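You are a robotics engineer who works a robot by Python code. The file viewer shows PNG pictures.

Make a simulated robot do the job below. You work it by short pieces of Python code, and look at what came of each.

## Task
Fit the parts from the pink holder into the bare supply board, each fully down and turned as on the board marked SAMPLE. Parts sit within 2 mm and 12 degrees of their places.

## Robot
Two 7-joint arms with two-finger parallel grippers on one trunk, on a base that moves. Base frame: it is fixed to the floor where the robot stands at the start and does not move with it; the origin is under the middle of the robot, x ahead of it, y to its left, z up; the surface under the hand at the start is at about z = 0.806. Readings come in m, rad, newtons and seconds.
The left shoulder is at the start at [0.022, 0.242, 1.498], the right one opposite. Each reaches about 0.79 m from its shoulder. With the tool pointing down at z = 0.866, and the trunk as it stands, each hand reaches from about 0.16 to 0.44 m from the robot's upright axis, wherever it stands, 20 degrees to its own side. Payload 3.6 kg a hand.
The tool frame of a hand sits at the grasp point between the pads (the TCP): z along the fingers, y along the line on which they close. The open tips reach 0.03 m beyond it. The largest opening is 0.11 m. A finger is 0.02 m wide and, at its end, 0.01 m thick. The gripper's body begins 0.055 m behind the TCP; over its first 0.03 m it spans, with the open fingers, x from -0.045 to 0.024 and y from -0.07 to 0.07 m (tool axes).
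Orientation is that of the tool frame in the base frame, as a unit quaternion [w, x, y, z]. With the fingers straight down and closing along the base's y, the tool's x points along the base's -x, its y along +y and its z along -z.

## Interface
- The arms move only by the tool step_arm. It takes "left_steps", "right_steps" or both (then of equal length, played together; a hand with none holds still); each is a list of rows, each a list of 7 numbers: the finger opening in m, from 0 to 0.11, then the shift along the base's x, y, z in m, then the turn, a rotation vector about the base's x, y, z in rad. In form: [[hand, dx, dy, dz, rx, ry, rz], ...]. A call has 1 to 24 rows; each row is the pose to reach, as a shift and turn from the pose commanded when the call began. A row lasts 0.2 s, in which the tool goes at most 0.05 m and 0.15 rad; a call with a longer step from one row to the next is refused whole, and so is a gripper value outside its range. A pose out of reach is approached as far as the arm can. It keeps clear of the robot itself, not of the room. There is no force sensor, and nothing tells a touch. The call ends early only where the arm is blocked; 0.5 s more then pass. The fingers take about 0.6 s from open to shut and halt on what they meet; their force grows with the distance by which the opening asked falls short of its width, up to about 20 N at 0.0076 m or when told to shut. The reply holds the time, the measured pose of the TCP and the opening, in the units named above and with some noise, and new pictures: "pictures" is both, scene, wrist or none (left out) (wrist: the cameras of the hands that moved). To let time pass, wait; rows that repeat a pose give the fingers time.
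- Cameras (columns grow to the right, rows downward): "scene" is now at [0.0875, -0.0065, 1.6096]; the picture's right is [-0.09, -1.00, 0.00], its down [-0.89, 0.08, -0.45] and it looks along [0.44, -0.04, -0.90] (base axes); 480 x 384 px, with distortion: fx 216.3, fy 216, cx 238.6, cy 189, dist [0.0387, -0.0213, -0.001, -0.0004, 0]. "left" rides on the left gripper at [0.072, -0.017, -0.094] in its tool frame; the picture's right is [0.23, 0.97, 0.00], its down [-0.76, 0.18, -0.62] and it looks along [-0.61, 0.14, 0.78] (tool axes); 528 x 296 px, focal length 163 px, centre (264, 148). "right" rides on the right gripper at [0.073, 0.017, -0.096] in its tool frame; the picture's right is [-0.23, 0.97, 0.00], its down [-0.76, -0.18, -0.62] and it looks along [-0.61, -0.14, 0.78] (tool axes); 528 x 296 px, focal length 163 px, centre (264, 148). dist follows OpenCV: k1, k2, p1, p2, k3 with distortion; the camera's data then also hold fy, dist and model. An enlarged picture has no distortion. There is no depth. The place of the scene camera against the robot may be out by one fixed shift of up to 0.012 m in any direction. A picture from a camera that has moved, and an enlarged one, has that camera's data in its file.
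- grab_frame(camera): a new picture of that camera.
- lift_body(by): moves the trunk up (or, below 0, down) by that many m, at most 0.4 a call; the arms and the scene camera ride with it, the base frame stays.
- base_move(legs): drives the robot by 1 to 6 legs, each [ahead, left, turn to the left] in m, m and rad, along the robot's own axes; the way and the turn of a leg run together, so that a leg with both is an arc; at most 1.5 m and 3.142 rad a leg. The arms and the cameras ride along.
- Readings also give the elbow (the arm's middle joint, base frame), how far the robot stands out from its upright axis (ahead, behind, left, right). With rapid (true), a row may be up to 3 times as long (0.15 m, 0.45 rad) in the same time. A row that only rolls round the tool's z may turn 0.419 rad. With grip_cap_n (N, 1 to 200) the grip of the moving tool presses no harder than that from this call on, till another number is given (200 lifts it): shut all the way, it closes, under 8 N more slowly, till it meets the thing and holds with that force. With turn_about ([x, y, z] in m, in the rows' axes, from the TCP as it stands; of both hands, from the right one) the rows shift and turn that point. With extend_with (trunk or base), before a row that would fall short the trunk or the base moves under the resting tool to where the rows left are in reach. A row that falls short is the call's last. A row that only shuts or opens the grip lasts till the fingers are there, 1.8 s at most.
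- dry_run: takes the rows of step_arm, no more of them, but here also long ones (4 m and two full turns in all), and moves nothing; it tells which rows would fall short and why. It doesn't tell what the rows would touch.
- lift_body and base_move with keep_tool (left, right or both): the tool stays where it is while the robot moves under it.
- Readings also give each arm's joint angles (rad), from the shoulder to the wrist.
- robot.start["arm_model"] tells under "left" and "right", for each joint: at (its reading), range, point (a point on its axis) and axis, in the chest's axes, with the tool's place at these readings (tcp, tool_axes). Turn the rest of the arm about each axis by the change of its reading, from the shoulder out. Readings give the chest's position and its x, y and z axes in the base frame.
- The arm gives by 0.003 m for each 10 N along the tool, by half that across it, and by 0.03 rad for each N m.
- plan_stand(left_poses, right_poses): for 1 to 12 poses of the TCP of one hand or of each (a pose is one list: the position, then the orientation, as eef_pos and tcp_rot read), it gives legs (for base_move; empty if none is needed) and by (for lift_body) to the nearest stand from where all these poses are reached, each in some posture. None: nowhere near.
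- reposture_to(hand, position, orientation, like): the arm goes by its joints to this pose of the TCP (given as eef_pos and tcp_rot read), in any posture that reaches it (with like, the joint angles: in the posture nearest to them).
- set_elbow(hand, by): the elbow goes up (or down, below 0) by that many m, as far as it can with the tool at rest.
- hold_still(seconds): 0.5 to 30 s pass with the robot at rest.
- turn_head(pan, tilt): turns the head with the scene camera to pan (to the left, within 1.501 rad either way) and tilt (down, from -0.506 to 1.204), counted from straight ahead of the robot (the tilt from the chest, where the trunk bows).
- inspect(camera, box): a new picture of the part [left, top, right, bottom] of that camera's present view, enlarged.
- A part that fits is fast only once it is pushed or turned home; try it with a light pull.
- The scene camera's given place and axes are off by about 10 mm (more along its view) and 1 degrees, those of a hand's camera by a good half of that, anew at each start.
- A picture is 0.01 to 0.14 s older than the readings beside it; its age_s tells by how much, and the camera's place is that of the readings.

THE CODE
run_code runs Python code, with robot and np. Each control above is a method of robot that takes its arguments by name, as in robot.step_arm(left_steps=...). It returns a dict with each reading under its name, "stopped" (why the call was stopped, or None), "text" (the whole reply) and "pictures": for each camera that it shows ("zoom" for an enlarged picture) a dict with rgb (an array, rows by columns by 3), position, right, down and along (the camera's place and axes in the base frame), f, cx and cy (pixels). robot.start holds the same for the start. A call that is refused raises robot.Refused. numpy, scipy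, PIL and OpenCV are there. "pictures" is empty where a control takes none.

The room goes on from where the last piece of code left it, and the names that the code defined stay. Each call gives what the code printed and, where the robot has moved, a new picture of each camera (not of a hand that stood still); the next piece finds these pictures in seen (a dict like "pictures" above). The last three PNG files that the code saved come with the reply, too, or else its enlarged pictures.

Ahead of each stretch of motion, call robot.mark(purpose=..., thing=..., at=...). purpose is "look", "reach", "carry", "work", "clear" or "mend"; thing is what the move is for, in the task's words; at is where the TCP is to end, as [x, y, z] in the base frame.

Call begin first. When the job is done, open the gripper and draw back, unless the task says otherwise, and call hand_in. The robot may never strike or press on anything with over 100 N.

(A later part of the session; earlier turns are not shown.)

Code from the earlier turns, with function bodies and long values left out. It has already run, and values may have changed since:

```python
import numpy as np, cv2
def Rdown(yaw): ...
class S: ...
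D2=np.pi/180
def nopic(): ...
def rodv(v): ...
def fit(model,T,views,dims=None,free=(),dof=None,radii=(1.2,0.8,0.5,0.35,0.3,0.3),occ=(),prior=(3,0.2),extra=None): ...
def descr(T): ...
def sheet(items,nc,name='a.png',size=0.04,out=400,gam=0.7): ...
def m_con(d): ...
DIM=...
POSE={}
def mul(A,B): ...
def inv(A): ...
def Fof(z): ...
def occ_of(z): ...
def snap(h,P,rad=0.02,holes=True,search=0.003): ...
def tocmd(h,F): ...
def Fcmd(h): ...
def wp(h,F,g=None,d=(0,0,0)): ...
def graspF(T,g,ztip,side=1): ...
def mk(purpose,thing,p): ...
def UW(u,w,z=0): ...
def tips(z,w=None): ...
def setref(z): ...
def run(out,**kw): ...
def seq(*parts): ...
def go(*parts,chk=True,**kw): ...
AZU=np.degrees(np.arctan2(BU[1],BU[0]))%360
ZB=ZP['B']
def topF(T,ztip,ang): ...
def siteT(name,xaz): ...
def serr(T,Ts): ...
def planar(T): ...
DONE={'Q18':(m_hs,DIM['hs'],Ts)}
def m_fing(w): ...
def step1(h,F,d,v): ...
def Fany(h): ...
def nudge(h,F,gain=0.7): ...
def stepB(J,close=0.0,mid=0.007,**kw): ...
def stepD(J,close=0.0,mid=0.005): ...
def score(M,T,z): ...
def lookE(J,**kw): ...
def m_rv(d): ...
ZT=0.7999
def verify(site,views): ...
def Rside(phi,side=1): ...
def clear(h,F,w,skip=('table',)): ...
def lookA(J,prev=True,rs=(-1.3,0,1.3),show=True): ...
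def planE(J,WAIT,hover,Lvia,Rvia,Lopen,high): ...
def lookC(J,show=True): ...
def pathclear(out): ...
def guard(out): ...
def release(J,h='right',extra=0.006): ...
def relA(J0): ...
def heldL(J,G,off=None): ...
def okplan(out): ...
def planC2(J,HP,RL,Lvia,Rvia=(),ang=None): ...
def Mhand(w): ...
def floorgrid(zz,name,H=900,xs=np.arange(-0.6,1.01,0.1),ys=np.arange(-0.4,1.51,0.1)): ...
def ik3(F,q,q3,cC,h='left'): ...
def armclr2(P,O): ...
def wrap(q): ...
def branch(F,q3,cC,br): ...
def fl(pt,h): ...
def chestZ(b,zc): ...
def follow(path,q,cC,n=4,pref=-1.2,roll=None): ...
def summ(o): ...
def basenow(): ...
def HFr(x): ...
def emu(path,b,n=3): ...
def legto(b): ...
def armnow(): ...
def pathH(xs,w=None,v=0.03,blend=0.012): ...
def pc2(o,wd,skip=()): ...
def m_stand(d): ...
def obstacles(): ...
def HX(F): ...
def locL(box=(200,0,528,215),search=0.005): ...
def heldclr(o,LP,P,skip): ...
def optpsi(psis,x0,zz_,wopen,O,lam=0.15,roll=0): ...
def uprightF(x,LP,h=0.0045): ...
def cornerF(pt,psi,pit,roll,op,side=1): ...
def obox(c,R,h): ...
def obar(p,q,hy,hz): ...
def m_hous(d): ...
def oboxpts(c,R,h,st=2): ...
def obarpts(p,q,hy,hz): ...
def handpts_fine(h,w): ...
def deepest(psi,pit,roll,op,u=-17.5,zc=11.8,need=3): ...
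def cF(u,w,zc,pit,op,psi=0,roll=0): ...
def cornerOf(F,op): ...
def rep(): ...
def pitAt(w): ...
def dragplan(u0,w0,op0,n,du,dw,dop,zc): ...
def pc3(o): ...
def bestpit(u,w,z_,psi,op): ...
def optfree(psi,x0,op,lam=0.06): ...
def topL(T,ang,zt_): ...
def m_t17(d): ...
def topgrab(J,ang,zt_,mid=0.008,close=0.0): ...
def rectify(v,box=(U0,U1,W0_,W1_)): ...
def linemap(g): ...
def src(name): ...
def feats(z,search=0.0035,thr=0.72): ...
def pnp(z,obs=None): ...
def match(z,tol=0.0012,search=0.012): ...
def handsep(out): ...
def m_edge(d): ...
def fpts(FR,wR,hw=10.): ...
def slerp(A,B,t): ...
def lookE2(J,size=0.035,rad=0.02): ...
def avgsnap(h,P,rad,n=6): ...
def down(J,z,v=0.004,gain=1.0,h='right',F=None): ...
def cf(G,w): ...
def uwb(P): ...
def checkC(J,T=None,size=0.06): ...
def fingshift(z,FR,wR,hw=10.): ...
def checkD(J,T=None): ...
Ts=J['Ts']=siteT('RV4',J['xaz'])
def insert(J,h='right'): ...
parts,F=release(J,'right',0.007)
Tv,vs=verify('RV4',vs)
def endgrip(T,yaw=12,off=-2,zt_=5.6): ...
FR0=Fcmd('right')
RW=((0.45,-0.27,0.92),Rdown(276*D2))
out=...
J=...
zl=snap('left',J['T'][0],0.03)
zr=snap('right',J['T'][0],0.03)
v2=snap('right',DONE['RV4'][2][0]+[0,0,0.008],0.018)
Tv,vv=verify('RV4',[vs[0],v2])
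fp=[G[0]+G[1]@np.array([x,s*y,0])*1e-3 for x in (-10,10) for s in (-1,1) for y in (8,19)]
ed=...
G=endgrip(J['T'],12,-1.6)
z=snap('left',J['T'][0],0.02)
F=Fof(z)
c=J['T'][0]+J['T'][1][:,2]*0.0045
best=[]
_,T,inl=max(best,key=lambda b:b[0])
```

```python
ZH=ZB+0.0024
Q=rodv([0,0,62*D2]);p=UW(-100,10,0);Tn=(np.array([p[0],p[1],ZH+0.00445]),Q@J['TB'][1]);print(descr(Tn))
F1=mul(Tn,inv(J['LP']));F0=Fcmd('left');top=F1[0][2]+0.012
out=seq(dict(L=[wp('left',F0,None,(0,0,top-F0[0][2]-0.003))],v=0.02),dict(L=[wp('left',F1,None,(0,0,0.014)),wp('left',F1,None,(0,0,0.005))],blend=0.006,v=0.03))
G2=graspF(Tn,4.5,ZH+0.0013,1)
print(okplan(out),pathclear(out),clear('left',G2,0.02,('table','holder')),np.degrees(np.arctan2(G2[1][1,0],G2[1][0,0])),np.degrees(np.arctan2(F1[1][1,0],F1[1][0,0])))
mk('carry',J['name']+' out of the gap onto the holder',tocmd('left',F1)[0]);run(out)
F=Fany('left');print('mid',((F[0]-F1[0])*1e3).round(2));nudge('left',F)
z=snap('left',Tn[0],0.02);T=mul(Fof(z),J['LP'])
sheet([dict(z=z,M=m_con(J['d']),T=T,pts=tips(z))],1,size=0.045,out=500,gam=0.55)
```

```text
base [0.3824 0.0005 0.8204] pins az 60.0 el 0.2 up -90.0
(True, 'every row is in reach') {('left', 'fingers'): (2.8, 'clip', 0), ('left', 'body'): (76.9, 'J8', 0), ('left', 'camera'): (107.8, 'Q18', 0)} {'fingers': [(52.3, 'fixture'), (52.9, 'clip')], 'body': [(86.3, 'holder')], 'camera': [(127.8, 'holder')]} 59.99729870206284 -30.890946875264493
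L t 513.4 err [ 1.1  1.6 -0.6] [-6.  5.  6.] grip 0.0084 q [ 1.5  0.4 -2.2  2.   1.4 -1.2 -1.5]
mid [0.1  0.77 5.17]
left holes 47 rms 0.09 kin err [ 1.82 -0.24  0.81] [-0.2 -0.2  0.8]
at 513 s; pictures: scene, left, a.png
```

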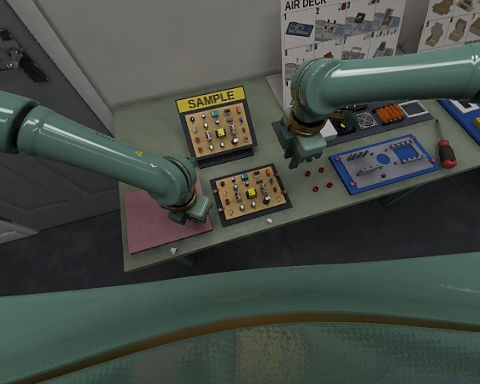

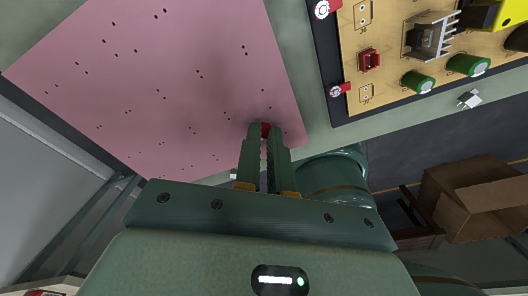

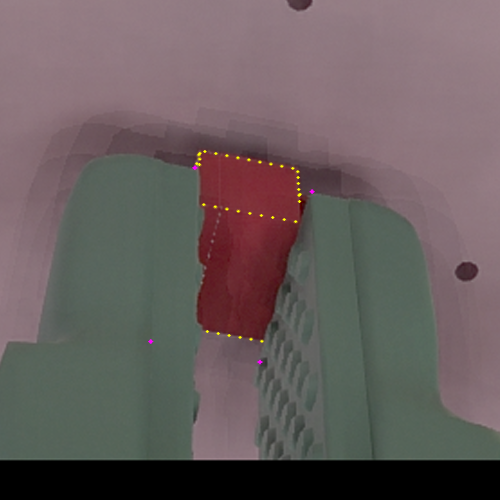

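```python
J.update(T=Tn,g=4.3,zt=ZH+0.0013);G2=graspF(Tn,J['g'],J['zt'],1)
go(dict(L=[wp('left',F1,None,(0,0,-0.0004))],v=0.003),('grip',{'left':0.0145},1),chk=False)
mk('reach',J['name']+' by its pin end',tocmd('left',G2)[0])
go(dict(L=[wp('left',F1,None,(0,0,0.008))],v=0.012),dict(L=[wp('left',G2,0.021,(0,0,0.013))],v=0.02))
lookA(J,False)
```

```text
L t 514.3 err [-1.9 -0.7  0.4] [-3. -3. -2.] grip 0.0143 q [ 1.5  0.4 -2.2  2.   1.4 -1.2 -1.5]
L t 521.3 err [0.5 0.4 0.9] [3. 3. 4.] grip 0.0198 q [ 1.4  0.5 -2.1  2.   1.4 -1.3  0.1]
left holes 34 rms 0.09 kin err [-0.95 -0.65  0.85] [ 0.8  0.9 -0.3]
base [ 0.3827 -0.001   0.8204] pins az 59.3 el 0.2 up -90.0 moved [ 0.26 -1.52  0.  ] 0.98 [164]
at 521 s; pictures: scene, left, p.png
```

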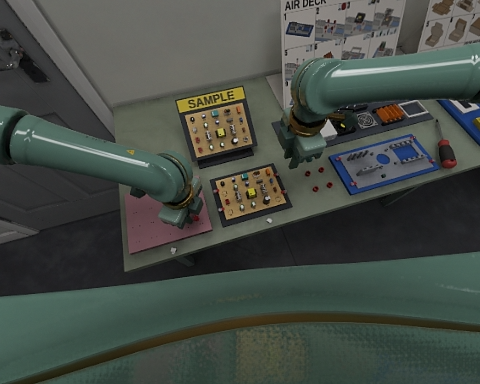

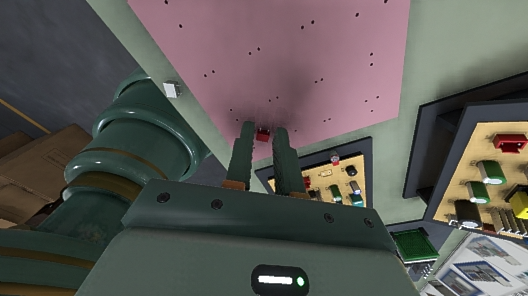

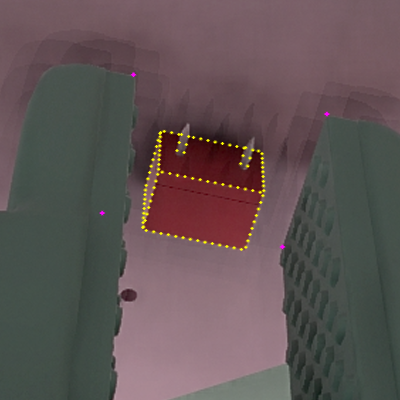

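```python
J['g']=4.0
z=stepB(J,mid=0.005)
sheet([dict(z=z,M=m_con(J['d']),T=J['TB'],pts=tips(z))],1,size=0.04,out=500,gam=0.55)
F0=Fcmd('left');RL=Rside(276*D2,1);J['Rang']=90
Tp=RL@J['LP'][1];print('R az',np.degrees(np.arctan2(Tp[1,1],Tp[0,1]))%360)
HP=np.array((0.43,-0.15,0.965))
out,FL,*_=planC2(J,HP,RL,[wp('left',F0,None,(0,0,0.05))],[wp('right',((0.44,-0.215,0.995),Rdown(276*D2)))],90);print(okplan(out),len(out['left'][0]));print(pathclear(out));print(handsep(out))
```

```text
mid [0.26 0.18 4.23]
L t 522.8 err [1.7 1.7 0.5] [ 1. -0. -2.] grip 0.0125 q [ 1.4  0.5 -2.1  2.   1.4 -1.3  0. ]
left holes 32 rms 0.08 kin err [-0.39 -0.47 -0.45] [2.2 1.4 0.1]
F-G [0.55 0.12 0.71]
base [ 0.3832 -0.0014  0.8204] pins az 58.9 el 0.2 up -90.0 0.92 [67]
LP [-6.01  0.22 -2.44]
R az 276.0421048980155
(True, 'every row is in reach') 16
{('left', 'fingers'): (55.4, 'clip', 0), ('left', 'body'): (93.2, 'holder', 15), ('left', 'camera'): (43.1, 'holder', 15), ('right', 'fingers'): (94.3, 'RV4', 0), ('right', 'body'): (170.8, 'C20', 0), ('right', 'camera'): (243.0, 'screw', 0)}
(22.0, 15)
at 523 s; pictures: scene, left, a.png
```

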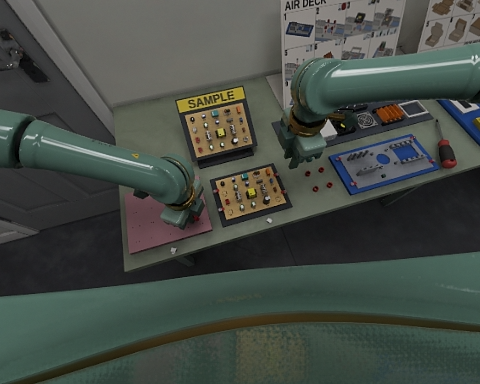

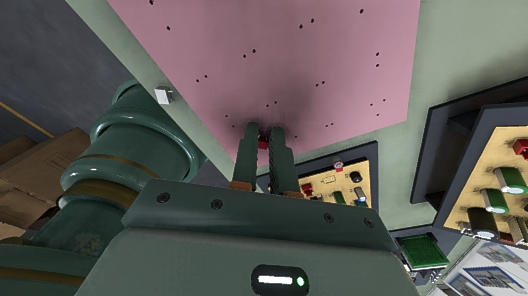

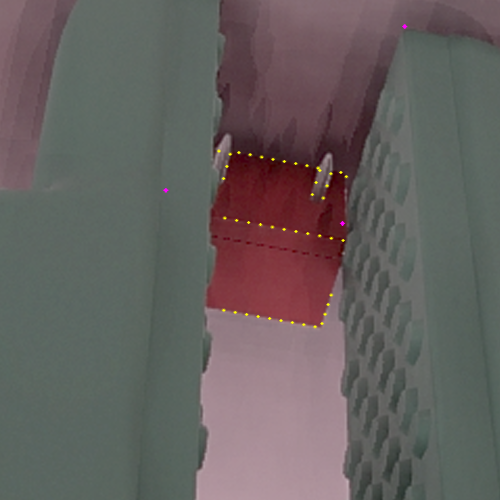

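```python
mk('carry',J['name']+', upright to the right hand',tocmd('left',FL)[0]);guard(out);run(out);lookC(J)
```

```text
L t 526.6 err [-0.6 -0.4  0.1] [1. 9. 3.] grip 0.0125 q [ 0.4  0.6 -0.9  1.8  2.5 -0.6 -1.6]
R t 526.6 err [ 1.4  1.4 -0.1] [-2.  6. -0.] grip 0.021 q [ 1.6  0.3 -1.8  1.9  2.  -1.7  0.3]
right holes 51 rms 0.06 kin err [ 1.33 -0.32 -0.25] [-1.  -0.4 -0.2]
in L: moved [-0.11 -0.07 -0.05] [-7.  2. -1.] 0.96 [69]
in R+S: moved [ 0.7  -0.75  0.4 ] 0.92 [229, 44] tilt [5. 3.] holes 58 [(216, -0.7), (216, -0.7), (216, -0.6), (199, -1.0), (178, 0.8)]
at 527 s; pictures: scene, right, left, a.png
```

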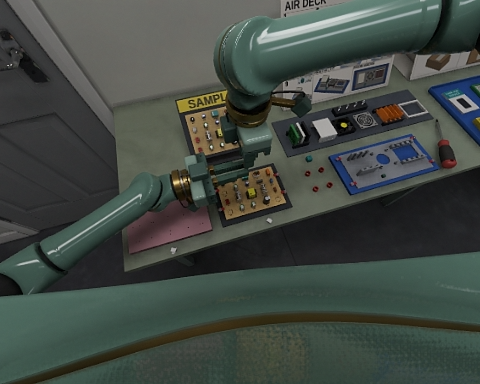

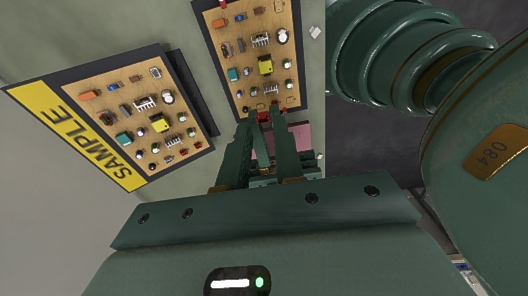

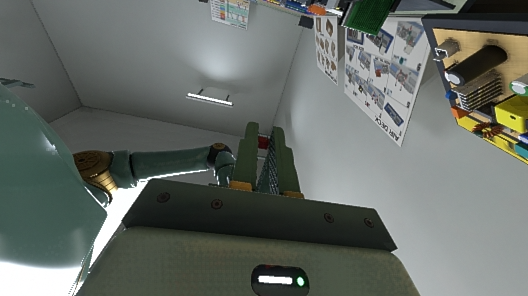

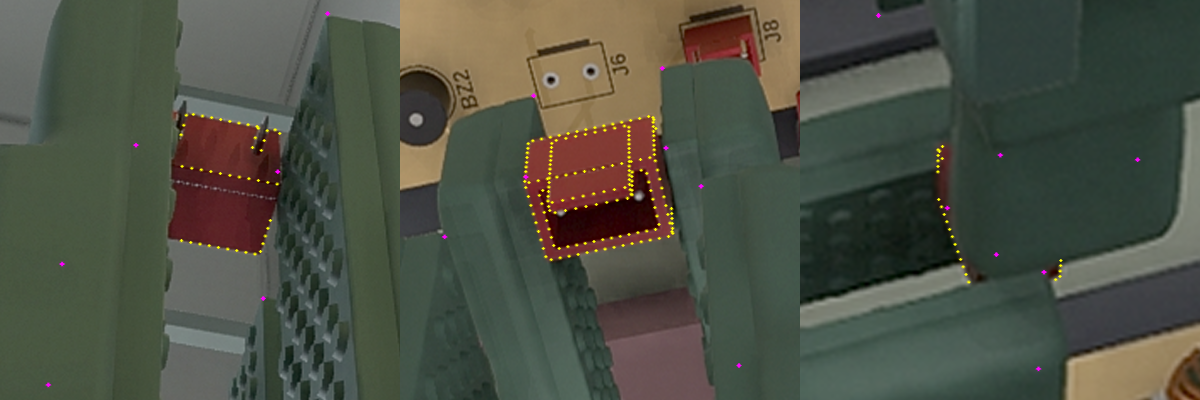

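```python
J['Rz']=5.0
stepD(J,mid=0.006);print(S.r['right_grip_width'],S.r['left_grip_width'])
zs=snap('scene',J['TD'][0],0.02)
sheet([dict(z=z,M=J['m'](J['d']),T=J['TD'],pts=tips(J['zD'])) for z in (J['zD'],zs)],2,size=0.04,out=500,gam=0.55)
Ts=J['Ts']=siteT('J7',J['xaz']);GR=mul(Ts,inv(S.RP));print(np.degrees(np.arctan2(GR[1][1,0],GR[1][0,0]))%360,[clear('right',GR,w,('table','board')) for w in (0.013,0.018)])
print('tab dir',np.degrees(np.arctan2(Ts[1][1,1],Ts[1][0,1]))%360)
```

```text
mid [-0.   -0.12  5.99]
R t 528.6 err [-0.  -0.4 -1.3] [ 3.  5. -3.] grip 0.0124 q [ 1.6  0.3 -1.8  1.9  1.9 -1.6  0.3]
right holes 51 rms 0.06 kin err [ 2.56 -0.79  0.19] [ 0.9  0.6 -2. ]
F-G [0.1  0.2  0.23]
RP [0.3  0.09 5.29] 0.84 [159]
0.0124 0.0125
276.3503603317197 [{'fingers': [(3.5, 'clip'), (5.9, 'J8')], 'body': [(66.2, 'Q18')], 'camera': [(106.3, 'C20')]}, {'fingers': [(3.4, 'J8'), (3.5, 'clip')], 'body': [(66.2, 'Q18')], 'camera': [(106.3, 'C20')]}]
tab dir 276.3793037560056
at 529 s; pictures: scene, right, left, a.png
```

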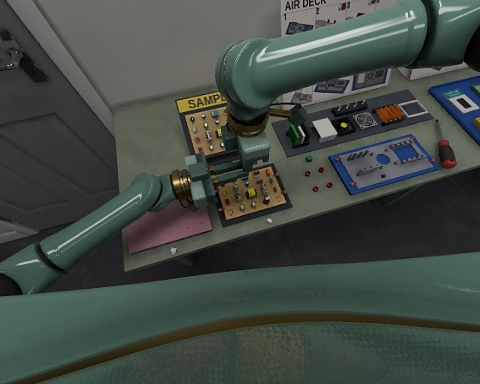

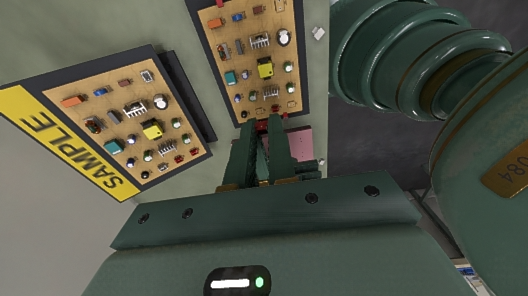

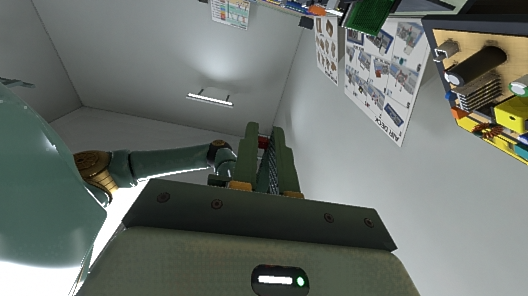

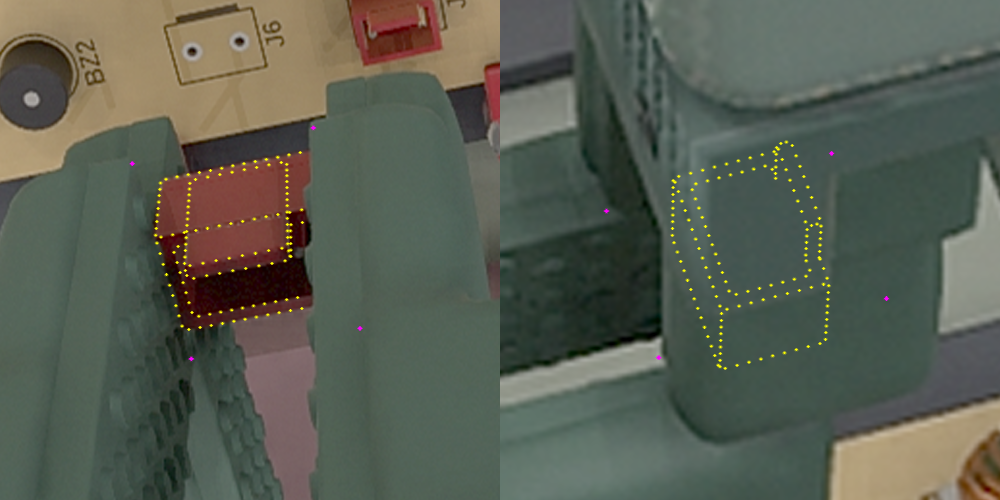

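```python
S.ignore={'J7'}
WAIT=((0.335,0.04,0.865),Rdown(12*D2));FL=Fcmd('left');back=-FL[1][:,2];out=None
for t in (0.3,0.15,0.45,0):
    o=planE(J,WAIT,0.011,[wp('left',(FL[0]+back*0.11+[-0.02,0,0],slerp(FL[1],WAIT[1],t)))],(),0.019,0.05);k,d=okplan(o);print(t,k,d[:150])
    if k: out=o;break
print(pathclear(out),handsep({h:tuple(a[5:] for a in tr) for h,tr in out.items()}))
guard(out);mk('carry','red socket to J7',tocmd('right',GR)[0]);run(out)
T=lookE(J,tilts=(0,),sigt=0.02)
```

```text
0.3 True every row is in reach
{('left', 'fingers'): (102.4, 'screw', 14), ('left', 'body'): (92.4, 'holder', 0), ('left', 'camera'): (42.3, 'holder', 0), ('right', 'fingers'): (7.7, 'J8', 21), ('right', 'body'): (77.2, 'Q18', 21), ('right', 'camera'): (117.3, 'C20', 21)} (41.1, 11)
L t 533.7 err [1.1 0.  0.1] [ 1. -4.  3.] grip 0.0186 q [ 0.9  0.8 -1.6  2.3  1.5 -1.9 -0.7]
R t 533.7 err [0.5 1.6 0.5] [ 2. -2.  4.] grip 0.0124 q [ 1.3  0.1 -1.9  1.7  1.6 -1.5  0.4]
right holes 27 rms 0.08 kin err [1.34 0.42 0.27] [-1.4 -0.  -0.4]
left holes 53 rms 0.09 kin err [0.6  0.16 0.83] [-0.6 -0.1 -1.8]
fit 0.43 0.81 [141, 94] moved [ 0.1   0.28 -0.3 ] [2. 1. 0.] best [(159, 0.4, -2), (128, 1.2, -1), (124, -1.3, -3)]
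site err mm [ 0.42 -0.62 10.45] rot mrad [-4.  2.  3.] RP [ 0.04 -0.05  5.59]
at 534 s; pictures: scene, right, left, a.png
```

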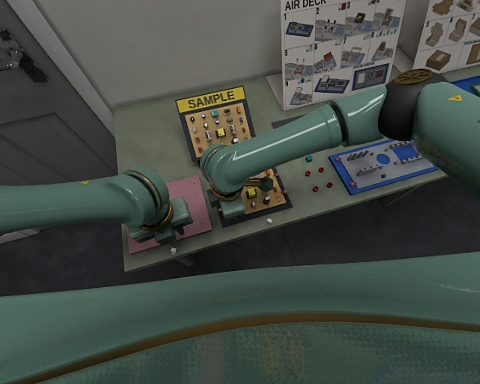

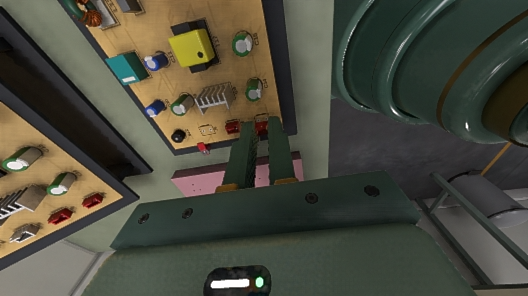

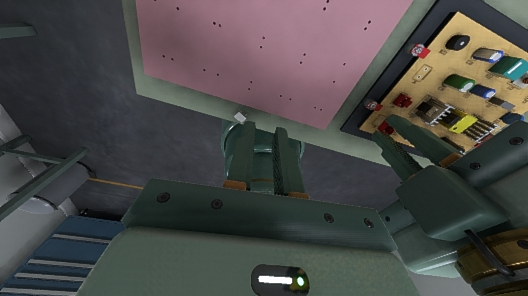

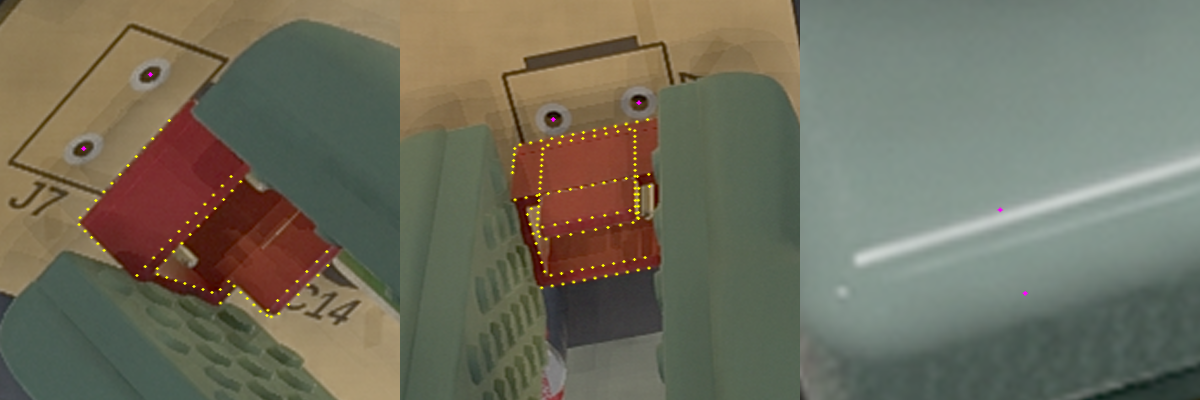

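```python
ok=insert(J);print(ok)
vs=[snap(c,Ts[0]+[0,0,0.006],0.02) for c in ('right','left')];T=mul(Fof(vs[0]),S.RP)
for v in vs: v['occ']=[occ_of(vs[0])]
sheet([dict(z=z,M=J['m'](J['d']),T=T,occ=z['occ']) for z in vs],2,size=0.035,out=500,gam=0.55)
```

```text
site err mm [0.02 0.08 6.45] rot mrad [ 2. -0. -3.] lag [ 0.08 -0.17  0.15]
    site err mm [-0.57  0.02  1.32] rot mrad [ 0.  1. -2.] lag [ 0.66 -0.11  0.02]
    site err mm [ 0.01 -0.23  0.01] rot mrad [-1.  3. -1.] lag [0.21 0.08 2.31]
True
right holes 20 rms 0.08 kin err [-0.22 -1.04  0.23] [-1.8  0.1 -0.6]
left holes 45 rms 0.09 kin err [0.66 0.23 0.82] [-0.6  0.2 -1.7]
at 536 s; pictures: scene, right, a.png
```

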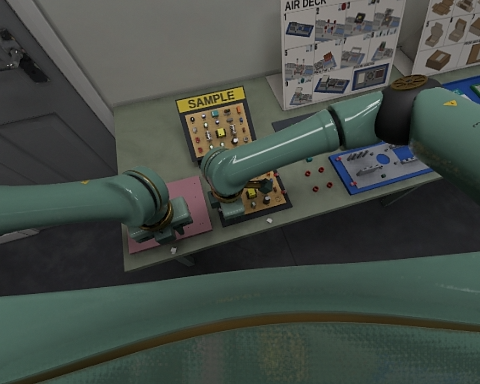

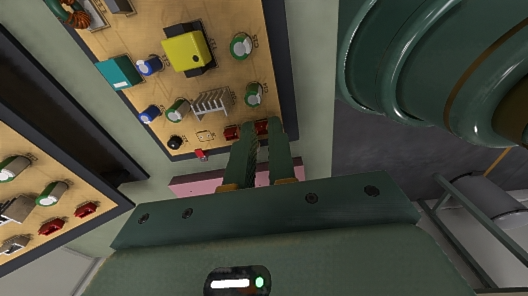

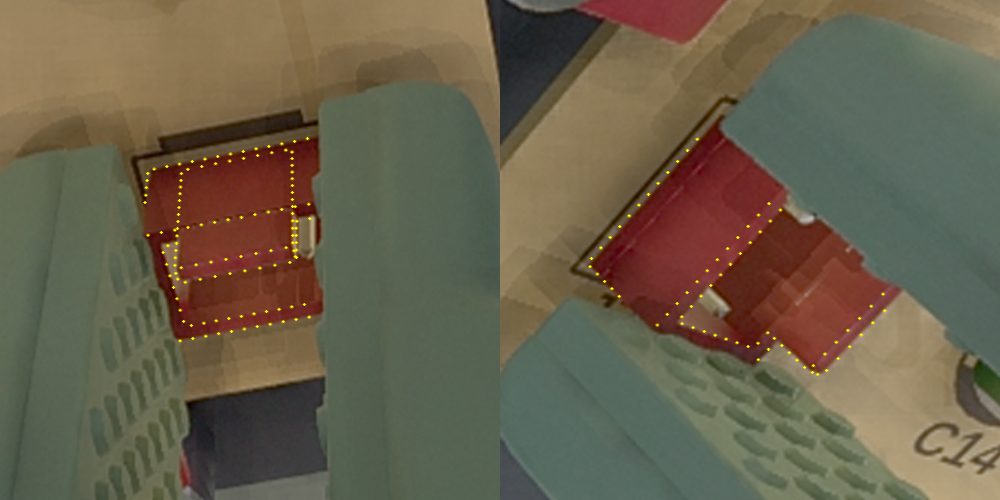

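```python
J['extra']=0.005;relA(J)
J=JA=dict(name='white socket',m=m_con,d=DIM['con'],T=POSE['whA'],top=14,side=1,site='J6',xaz=AZU-90,size=0.04,Lopen=0.019,Ropen=0.021,g=14.3,zt=ZT+0.0050,Rang=90)
G=graspF(J['T'],J['g'],J['zt'],1);print(clear('left',G,0.019));S.ignore={'J7','whA'}
mk('reach',J['name'],tocmd('left',G)[0])
go(dict(L=[wp('left',G,0.019,(0.002,-0.002,0.04)),wp('left',G,0.019,(0,0,0.021))]))
lookA(J,True)
```

```text
R t 537.8 err [ 1.  -0.6 -1.3] [-1. -2.  3.] grip 0.0172 q [ 1.3  0.1 -1.9  1.8  1.6 -1.5  0.4]
right holes 27 rms 0.07 kin err [-0.05 -1.1  -0.27] [-2.3  0.8 -0. ]
left holes 47 rms 0.08 kin err [0.54 0.16 0.87] [-0.6 -0.2 -1.7]
J7 site err mm [ 0.06  0.38 -0.05] rot mrad [-1.  0.  2.] 0.92 [175, 184]
{'fingers': [(2.8, 'holder'), (114.8, 'fixture')], 'body': [(74.0, 'holder')], 'camera': [(115.5, 'holder')]}
L t 539.6 err [-0.9 -1.   1. ] [ 3.  6. -1.] grip 0.0186 q [ 0.8  0.8 -1.7  2.3  1.2 -1.7 -1.4]
left holes 17 rms 0.12 kin err [0.93 0.27 0.76] [ 0.1  0.2 -1.8]
base [0.3138 0.06   0.8044] pins az -23.4 el -0.0 up -90.0 moved [ 0.02 -0.03  0.  ] 0.94 [149]
at 540 s; pictures: scene, right, left, p.png
```

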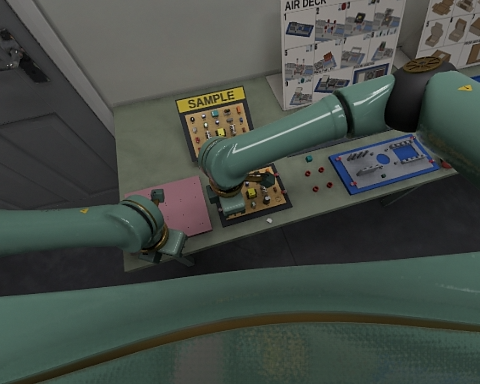

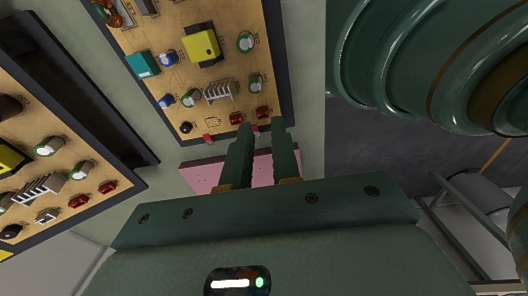

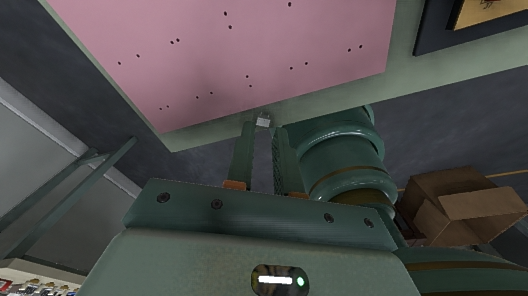

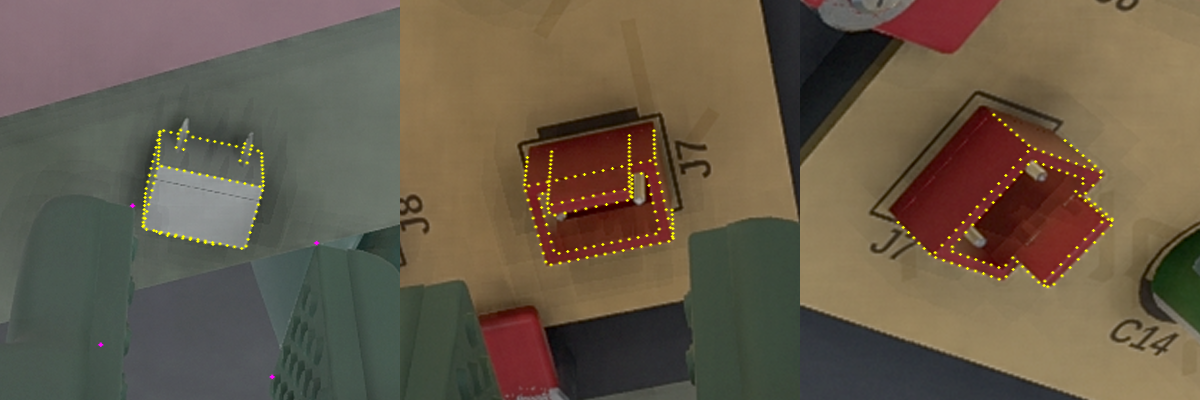

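```python
G=graspF(J['T'],J['g'],J['zt'],1)
step1('left',G,(0,0,0.011),0.012);F=Fany('left');print('mid',((F[0]-G[0])*1e3).round(2));nudge('left',F)
step1('left',G,(0,0,0.0035),0.006);F=Fany('left');print('mid',((F[0]-G[0])*1e3).round(2));nudge('left',F,0.8)
step1('left',G,(0,0,0),0.004);F=Fany('left');e=(F[0]-G[0])*1e3;print('end',e.round(2));nopic()
```

```text
mid [ 0.25 -0.2  11.18]
mid [-0.31 -0.66  3.83]
end [-0.11 -0.09 -0.22]
at 542 s; pictures: scene, left, a.png
```

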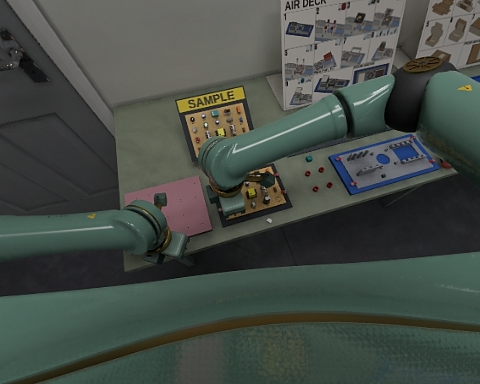

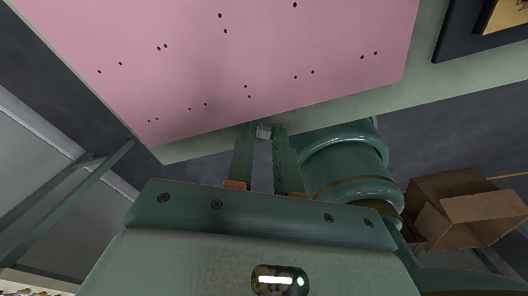

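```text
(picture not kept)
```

```python
go(('grip',{'left':0.0},1),chk=False);z=heldL(J,G)
sheet([dict(z=z,M=m_con(J['d']),T=J['TB'],pts=tips(z))],1,size=0.04,out=500,gam=0.55)
F0=Fcmd('left');RL=Rside(276*D2,1);FR0=Fcmd('right')
Tp=RL@J['LP'][1];print('R az',np.degrees(np.arctan2(Tp[1,1],Tp[0,1]))%360)
LP=J['LP'];FL=(HP-RL@LP[0],RL);Tp=mul(FL,LP)
yoff=10+0.8+LP[0][2]*-1e3;print('yoff',yoff)
FR=topF(Tp,J['top']+12,90);FR=(FR[0]+FR[1][:,0]*yoff*1e-3,FR[1])
for t in (0.4,0.3,0.5):
    Rv=rodv(np.array([np.cos(186*D2),np.sin(186*D2),0])*t*60*D2)@Rdown(45*D2)
    out=seq(dict(L=[wp('left',F0,None,(0,0,0.05)),wp('left',((0.37,-0.02,0.92),Rv)),wp('left',FL)],R=[wp('right',FR0,None,(0.005,-0.02,0.06)),wp('right',((0.43,-0.21,0.985),Rdown(276*D2))),wp('right',FR,J['Ropen'])]))
    k,d=okplan(out);print(t,k,d[:150])
    if k: break
print(len(out['left'][0]),pathclear(out),handsep(out))
```

```text
L t 542.4 err [ 0.2  0.  -0.2] [-2.  2. -0.] grip 0.0125 q [ 0.8  0.8 -1.7  2.2  1.2 -1.7 -1.4]
left holes 17 rms 0.10 kin err [ 0.89 -0.33 -0.12] [ 0.6 -0.1 -0.9]
F-G [ 0.14 -0.07 -0.43]
base [0.3139 0.0598 0.8044] pins az -23.9 el -0.0 up -90.0 0.95 [76]
LP [4.75 0.13 0.08]
R az 275.9088031142028
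yoff 10.717797830299993
0.4 True every row is in reach
24 {('left', 'fingers'): (102.2, 'J7', 15), ('left', 'body'): (82.2, 'holder', 0), ('left', 'camera'): (53.9, 'holder', 23), ('right', 'fingers'): (21.0, 'Q18', 0), ('right', 'body'): (98.7, 'Q18', 0), ('right', 'camera'): (138.5, 'C20', 0)} (11.1, 23)
at 542 s; pictures: scene, left, a.png
```

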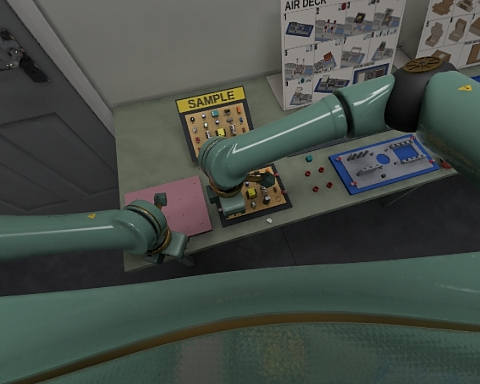

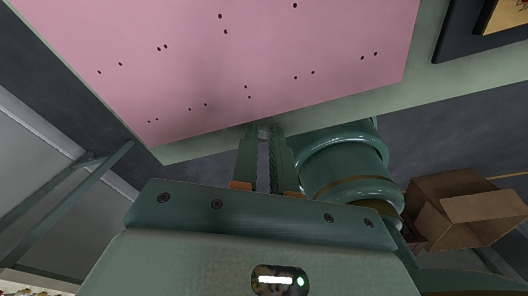

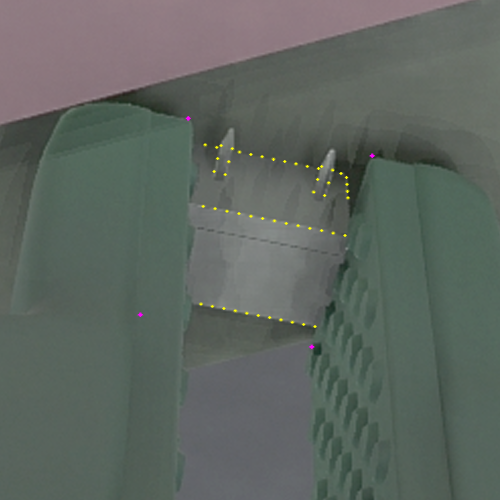

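```python
mk('carry',J['name']+', upright to the right hand',tocmd('left',FL)[0]);guard(out);run(out);lookC(J)
```

```text
L t 547.9 err [ 1.6 -0.1  0.7] [ 1. -8.  3.] grip 0.0125 q [ 0.3  0.5 -0.8  1.8  2.3 -0.7 -1.5]
R t 547.9 err [0.1 0.5 0.9] [-3.  5.  1.] grip 0.0206 q [ 1.7  0.3 -1.8  1.9  2.  -1.6  0.3]
right holes 54 rms 0.06 kin err [-0.05 -1.75 -0.59] [-2.6 -0.9 -0.1]
in L: moved [ 0.01 -0.   -0.01] [-1.  3. -2.] 0.94 [72]
in R+S: moved [-1.25 -1.06  0.52] 0.96 [220, 166] tilt [-15.   0.] holes 60 [(304, -1.1), (303, -1.1), (227, -2.5), (201, 0.6), (196, 0.9)]
at 548 s; pictures: scene, right, left, a.png
```

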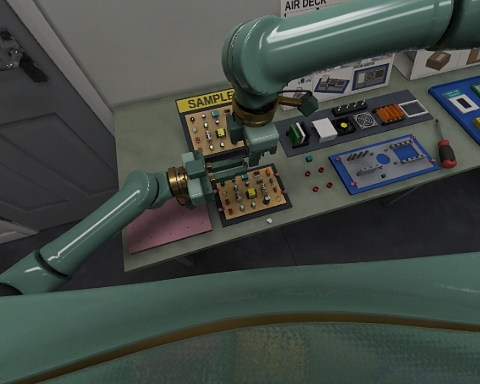

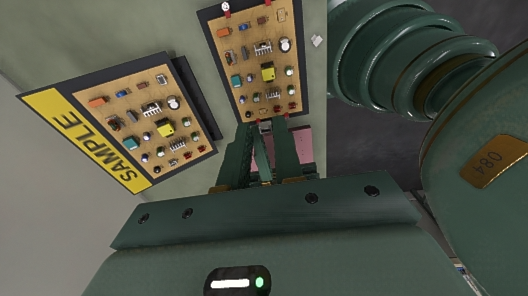

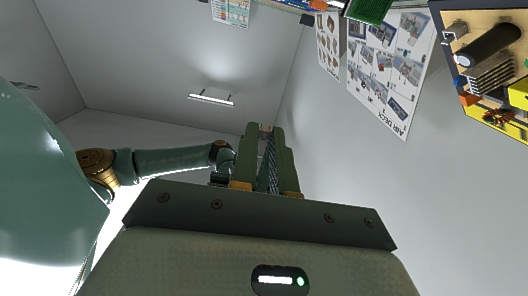

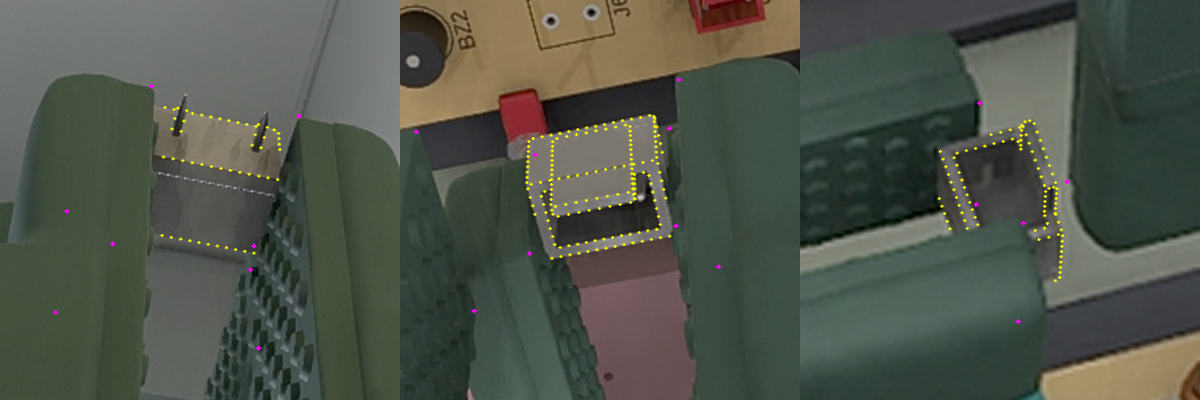

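```python
T=J['TC'];G=topF(T,2.6,90);G=(G[0]+G[1][:,0]*10.65e-3,G[1]);mk('reach',J['name']+' in the left hand',tocmd('right',G)[0])
xr=G[1][:,0]
step1('right',G,np.array([0,0,0.0145])+xr*0.0006,0.010);F=Fany('right');print('mid',(G[1].T@(F[0]-G[0])*1e3).round(2));nudge('right',F,0.8)
step1('right',G,np.array([0,0,0.005])+xr*0.0004,0.006);F=Fany('right');print('mid',(G[1].T@(F[0]-G[0])*1e3).round(2));nudge('right',F,0.8)
step1('right',G,(0,0,0),0.004);F=Fany('right');print('end',(G[1].T@(F[0]-G[0])*1e3).round(2))
zr=snap('right',T[0]+[0,0,0.005],0.022);zs=snap('scene',T[0]+[0,0,0.005],0.022)
sheet([dict(z=z,M=J['m'](J['d']),T=T,pts=tips(zr)) for z in (zr,zs)],2,size=0.04,out=550,gam=0.55)
```

```text
mid [  0.05  -0.22 -14.57]
mid [ 0.23  0.23 -4.35]
end [ 0.02 -0.2   0.03]
right holes 58 rms 0.05 kin err [-0.31 -1.08  0.41] [-0.4  0.7 -1.1]
at 550 s; pictures: scene, right, a.png
```

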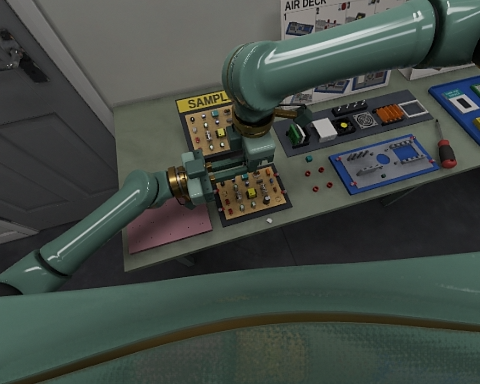

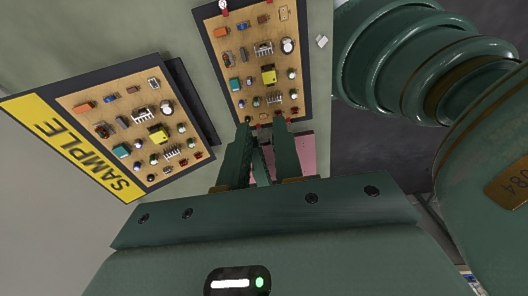

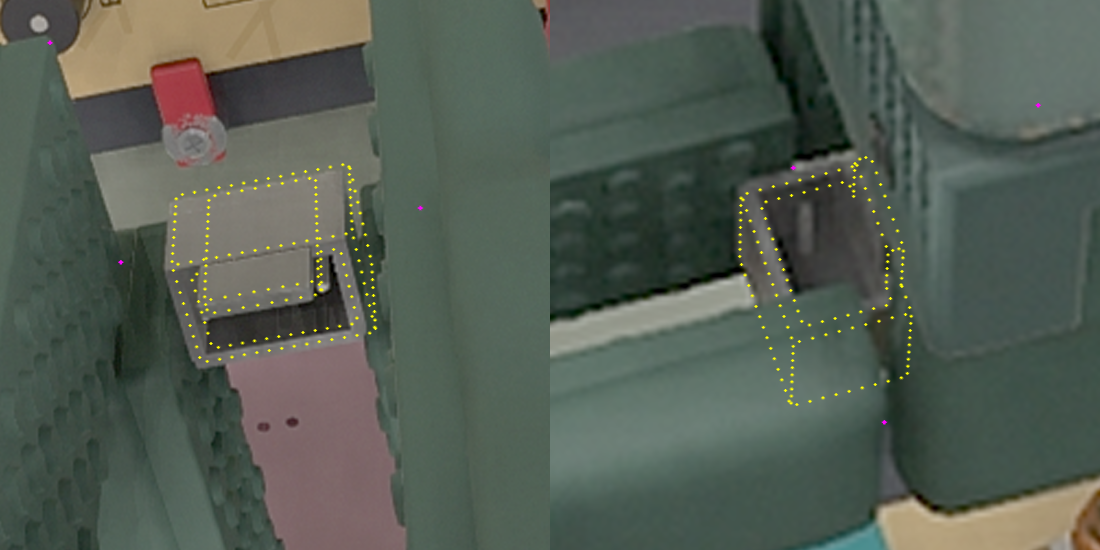

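```python
zr['occ']=zs['occ']=[occ_of(zr),(m_fing(0.0135),mul(T,inv(J['LP'])))]
T2,_=fit(m_con,T,[zr,zs],J['d'],radii=(0.8,0.5,0.3,0.3),prior=(1,0.01));print((T2[0]-T[0])*1e3,S.fit['inl'],S.fit['n'],'RP',(mul(inv(Fof(zr)),T2)[0]*1e3).round(2))
sheet([dict(z=z,M=J['m'](J['d']),T=T2,pts=tips(zr)) for z in (zr,zs)],2,size=0.04,out=550,gam=0.55)
```

```text
[0.53261788 0.13034272 0.53601269] 0.89 [215, 60] RP [-10.75  -0.37   1.99]
at 550 s; pictures: a.png
```

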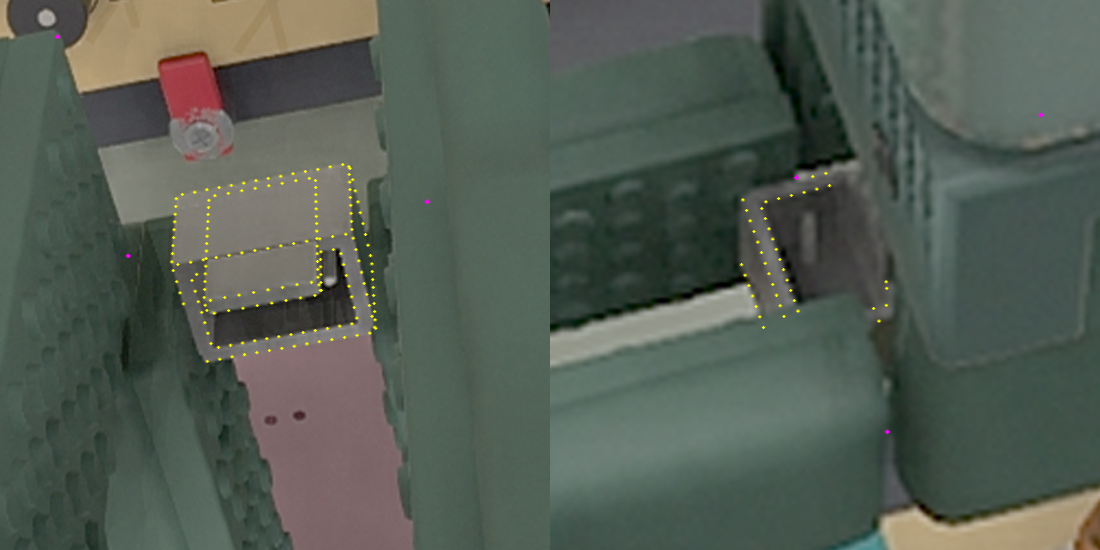

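```python
go(('grip',{'right':0.0},1),chk=False)
zr=snap('right',T2[0]+[0,0,0.005],0.022);zs=snap('scene',T2[0]+[0,0,0.005],0.022);setref(zr);F=Fof(zr)
zr['occ']=zs['occ']=[occ_of(zr),(m_fing(0.0135),mul(T2,inv(J['LP'])))]
T3,_=fit(m_con,T2,[zr,zs],J['d'],radii=(0.8,0.5,0.3,0.3),prior=(0.6,0.01));S.RP=J['RP']=mul(inv(F),T3);print((T3[0]-T2[0])*1e3,S.fit['inl'],S.fit['n'],'RP',(S.RP[0]*1e3).round(2),S.r['right_grip_width'],S.r['left_grip_width'])
sheet([dict(z=z,M=J['m'](J['d']),T=T3,pts=tips(zr)) for z in (zr,zs)],2,size=0.04,out=500,gam=0.55)
Ts=J['Ts']=siteT('J6',J['xaz']);GR=mul(Ts,inv(S.RP));print(np.degrees(np.arctan2(GR[1][1,0],GR[1][0,0]))%360,[clear('right',GR,w,('table','board')) for w in (0.013,0.018)])
print(descr(POSE['whB']))
```

```text
R t 551.0 err [ 0.1 -0.1  0. ] [-0.  3. -3.] grip 0.0124 q [ 1.6  0.3 -1.8  1.9  1.9 -1.6  0.3]
right holes 53 rms 0.06 kin err [-0.45 -1.15  0.32] [-0.2  0.3 -1.1]
[-0.51966042 -0.08214077  0.20490256] 0.91 [90, 69] RP [-10.82  -0.02   1.75] 0.0124 0.0125
276.50069253051106 [{'fingers': [(6.0, 'J8'), (6.2, 'Q18')], 'body': [(62.9, 'Q18')], 'camera': [(102.9, 'T17')]}, {'fingers': [(3.5, 'J8'), (4.0, 'BZ2')], 'body': [(62.9, 'Q18')], 'camera': [(102.9, 'T17')]}]
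base [ 0.3378 -0.1992  0.8044] pins az 135.7 el 0.7 up -90.0
at 551 s; pictures: scene, right, left, a.png
```

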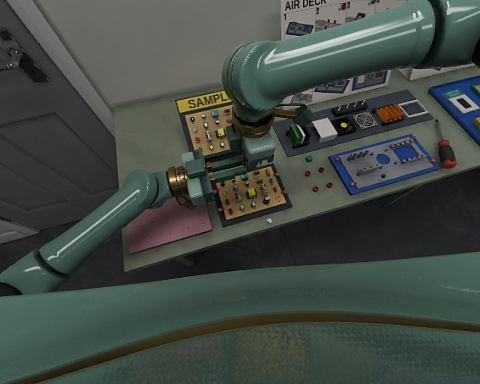

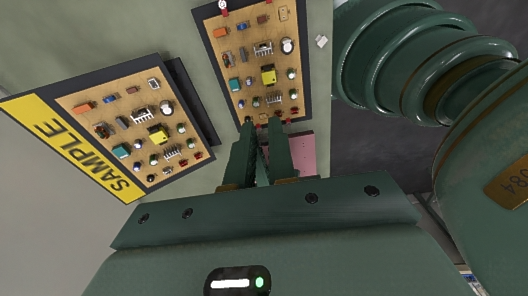

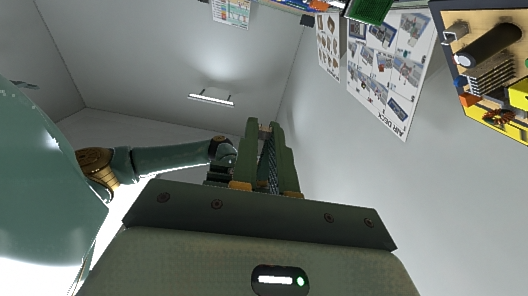

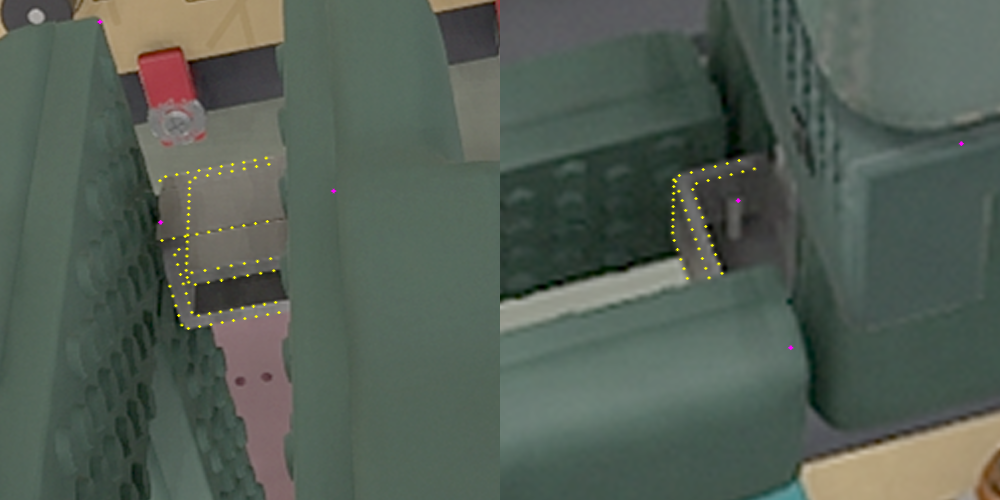

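```python
S.ignore={'J6'}
WAIT=((0.395,0.035,0.87),Rdown(140*D2));FL=Fcmd('left');back=-FL[1][:,2];out=None
for t in (0.3,0.15,0.45,0):
    o=planE(J,WAIT,0.011,[wp('left',(FL[0]+back*0.11+[-0.01,0,0],slerp(FL[1],WAIT[1],t)))],(),0.019,0.05);k,d=okplan(o);print(t,k,d[:150])
    if k: out=o;break
print(pathclear(out),handsep({h:tuple(a[5:] for a in tr) for h,tr in out.items()}))
guard(out);mk('carry','white socket to J6',tocmd('right',GR)[0]);run(out)
T=lookE(J,tilts=(0,),sigt=0.04)
```

```text
0.3 True every row is in reach
{('left', 'fingers'): (96.5, 'screw', 15), ('left', 'body'): (103.3, 'holder', 0), ('left', 'camera'): (53.1, 'holder', 0), ('right', 'fingers'): (6.2, 'Q18', 18), ('right', 'body'): (73.9, 'Q18', 19), ('right', 'camera'): (113.9, 'T17', 19)} (50.5, 12)
L t 555.7 err [-1.1 -2.  -0.2] [-8. -6.  6.] grip 0.019 q [ 0.9  0.7 -1.4  2.1  1.6 -1.9  1.4]
R t 555.7 err [-0.3  0.7  0.3] [ 0. -9.  1.] grip 0.0124 q [ 1.3  0.1 -1.9  1.5  1.6 -1.5  0.1]
right holes 16 rms 0.10 kin err [ 0.99 -1.07  1.03] [-1.1  1.  -0.8]
left holes 58 rms 0.06 kin err [-0.63 -2.33 -0.96] [ 0.4 -0.9 -0.2]
fit 0.32 0.94 [100, 187] moved [-0.04  0.02 -0.  ] [ 2.  1. -0.] best [(223, 0.0, -3), (162, -0.6, -11), (152, 0.6, 1)]
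site err mm [-0.09 -0.37 10.98] rot mrad [-0.  6. -0.] RP [-10.85   0.01   1.75]
at 556 s; pictures: scene, right, left, a.png
```

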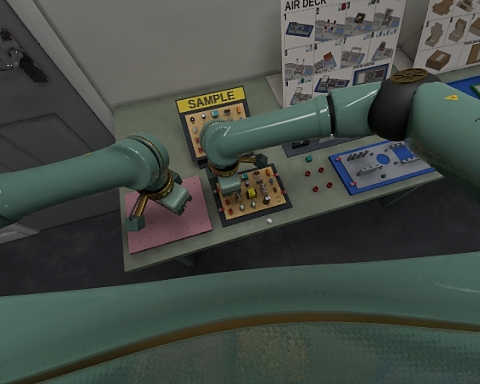

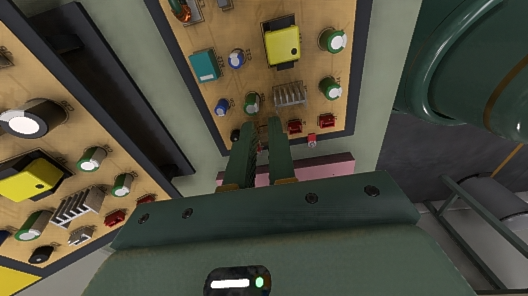

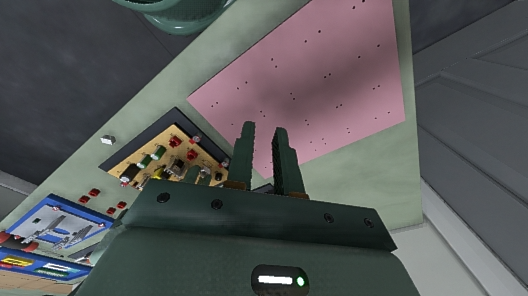

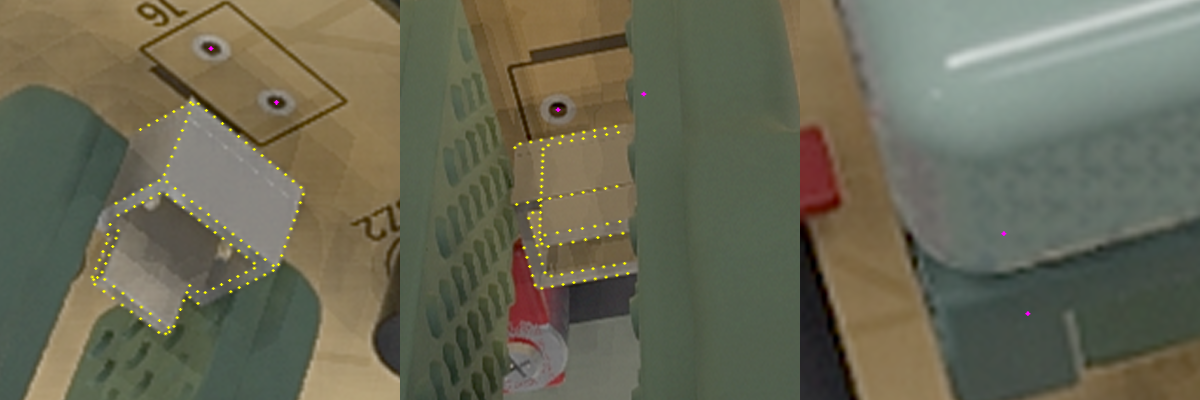

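```python
ok=insert(J);print(ok)
vs=[snap(c,Ts[0]+[0,0,0.006],0.02) for c in ('right','left')];T=mul(Fof(vs[0]),S.RP)
for v in vs: v['occ']=[occ_of(vs[0])]
T2,_=fit(m_con,T,vs,J['d'],radii=(0.7,0.4,0.3),prior=(1,0.03));print(serr(T2,Ts),S.fit['inl'],S.fit['n'])
sheet([dict(z=z,M=J['m'](J['d']),T=T2,occ=z['occ']) for z in vs],2,size=0.035,out=500,gam=0.55)
```

```text
site err mm [0.25 0.37 6.29] rot mrad [-2. -2.  1.] lag [-0.2  -0.47 -0.03]
    site err mm [-0.27  0.41  0.99] rot mrad [-3. -3. -0.] lag [ 0.17 -0.74 -0.34]
    site err mm [ 0.24  0.04 -0.01] rot mrad [-1.  9. -0.] lag [-0.3  -0.54  2.27]
True
right holes 11 rms 0.08 kin err [ 0.33 -0.77  0.98] [ 0.3 -0.8 -1.5]
left holes 56 rms 0.07 kin err [-0.65 -2.27 -0.96] [ 0.4 -0.7 -0.3]
site err mm [0.34 0.04 0.07] rot mrad [-3.  1. -1.] 0.91 [122, 184]
at 558 s; pictures: scene, right, a.png
```

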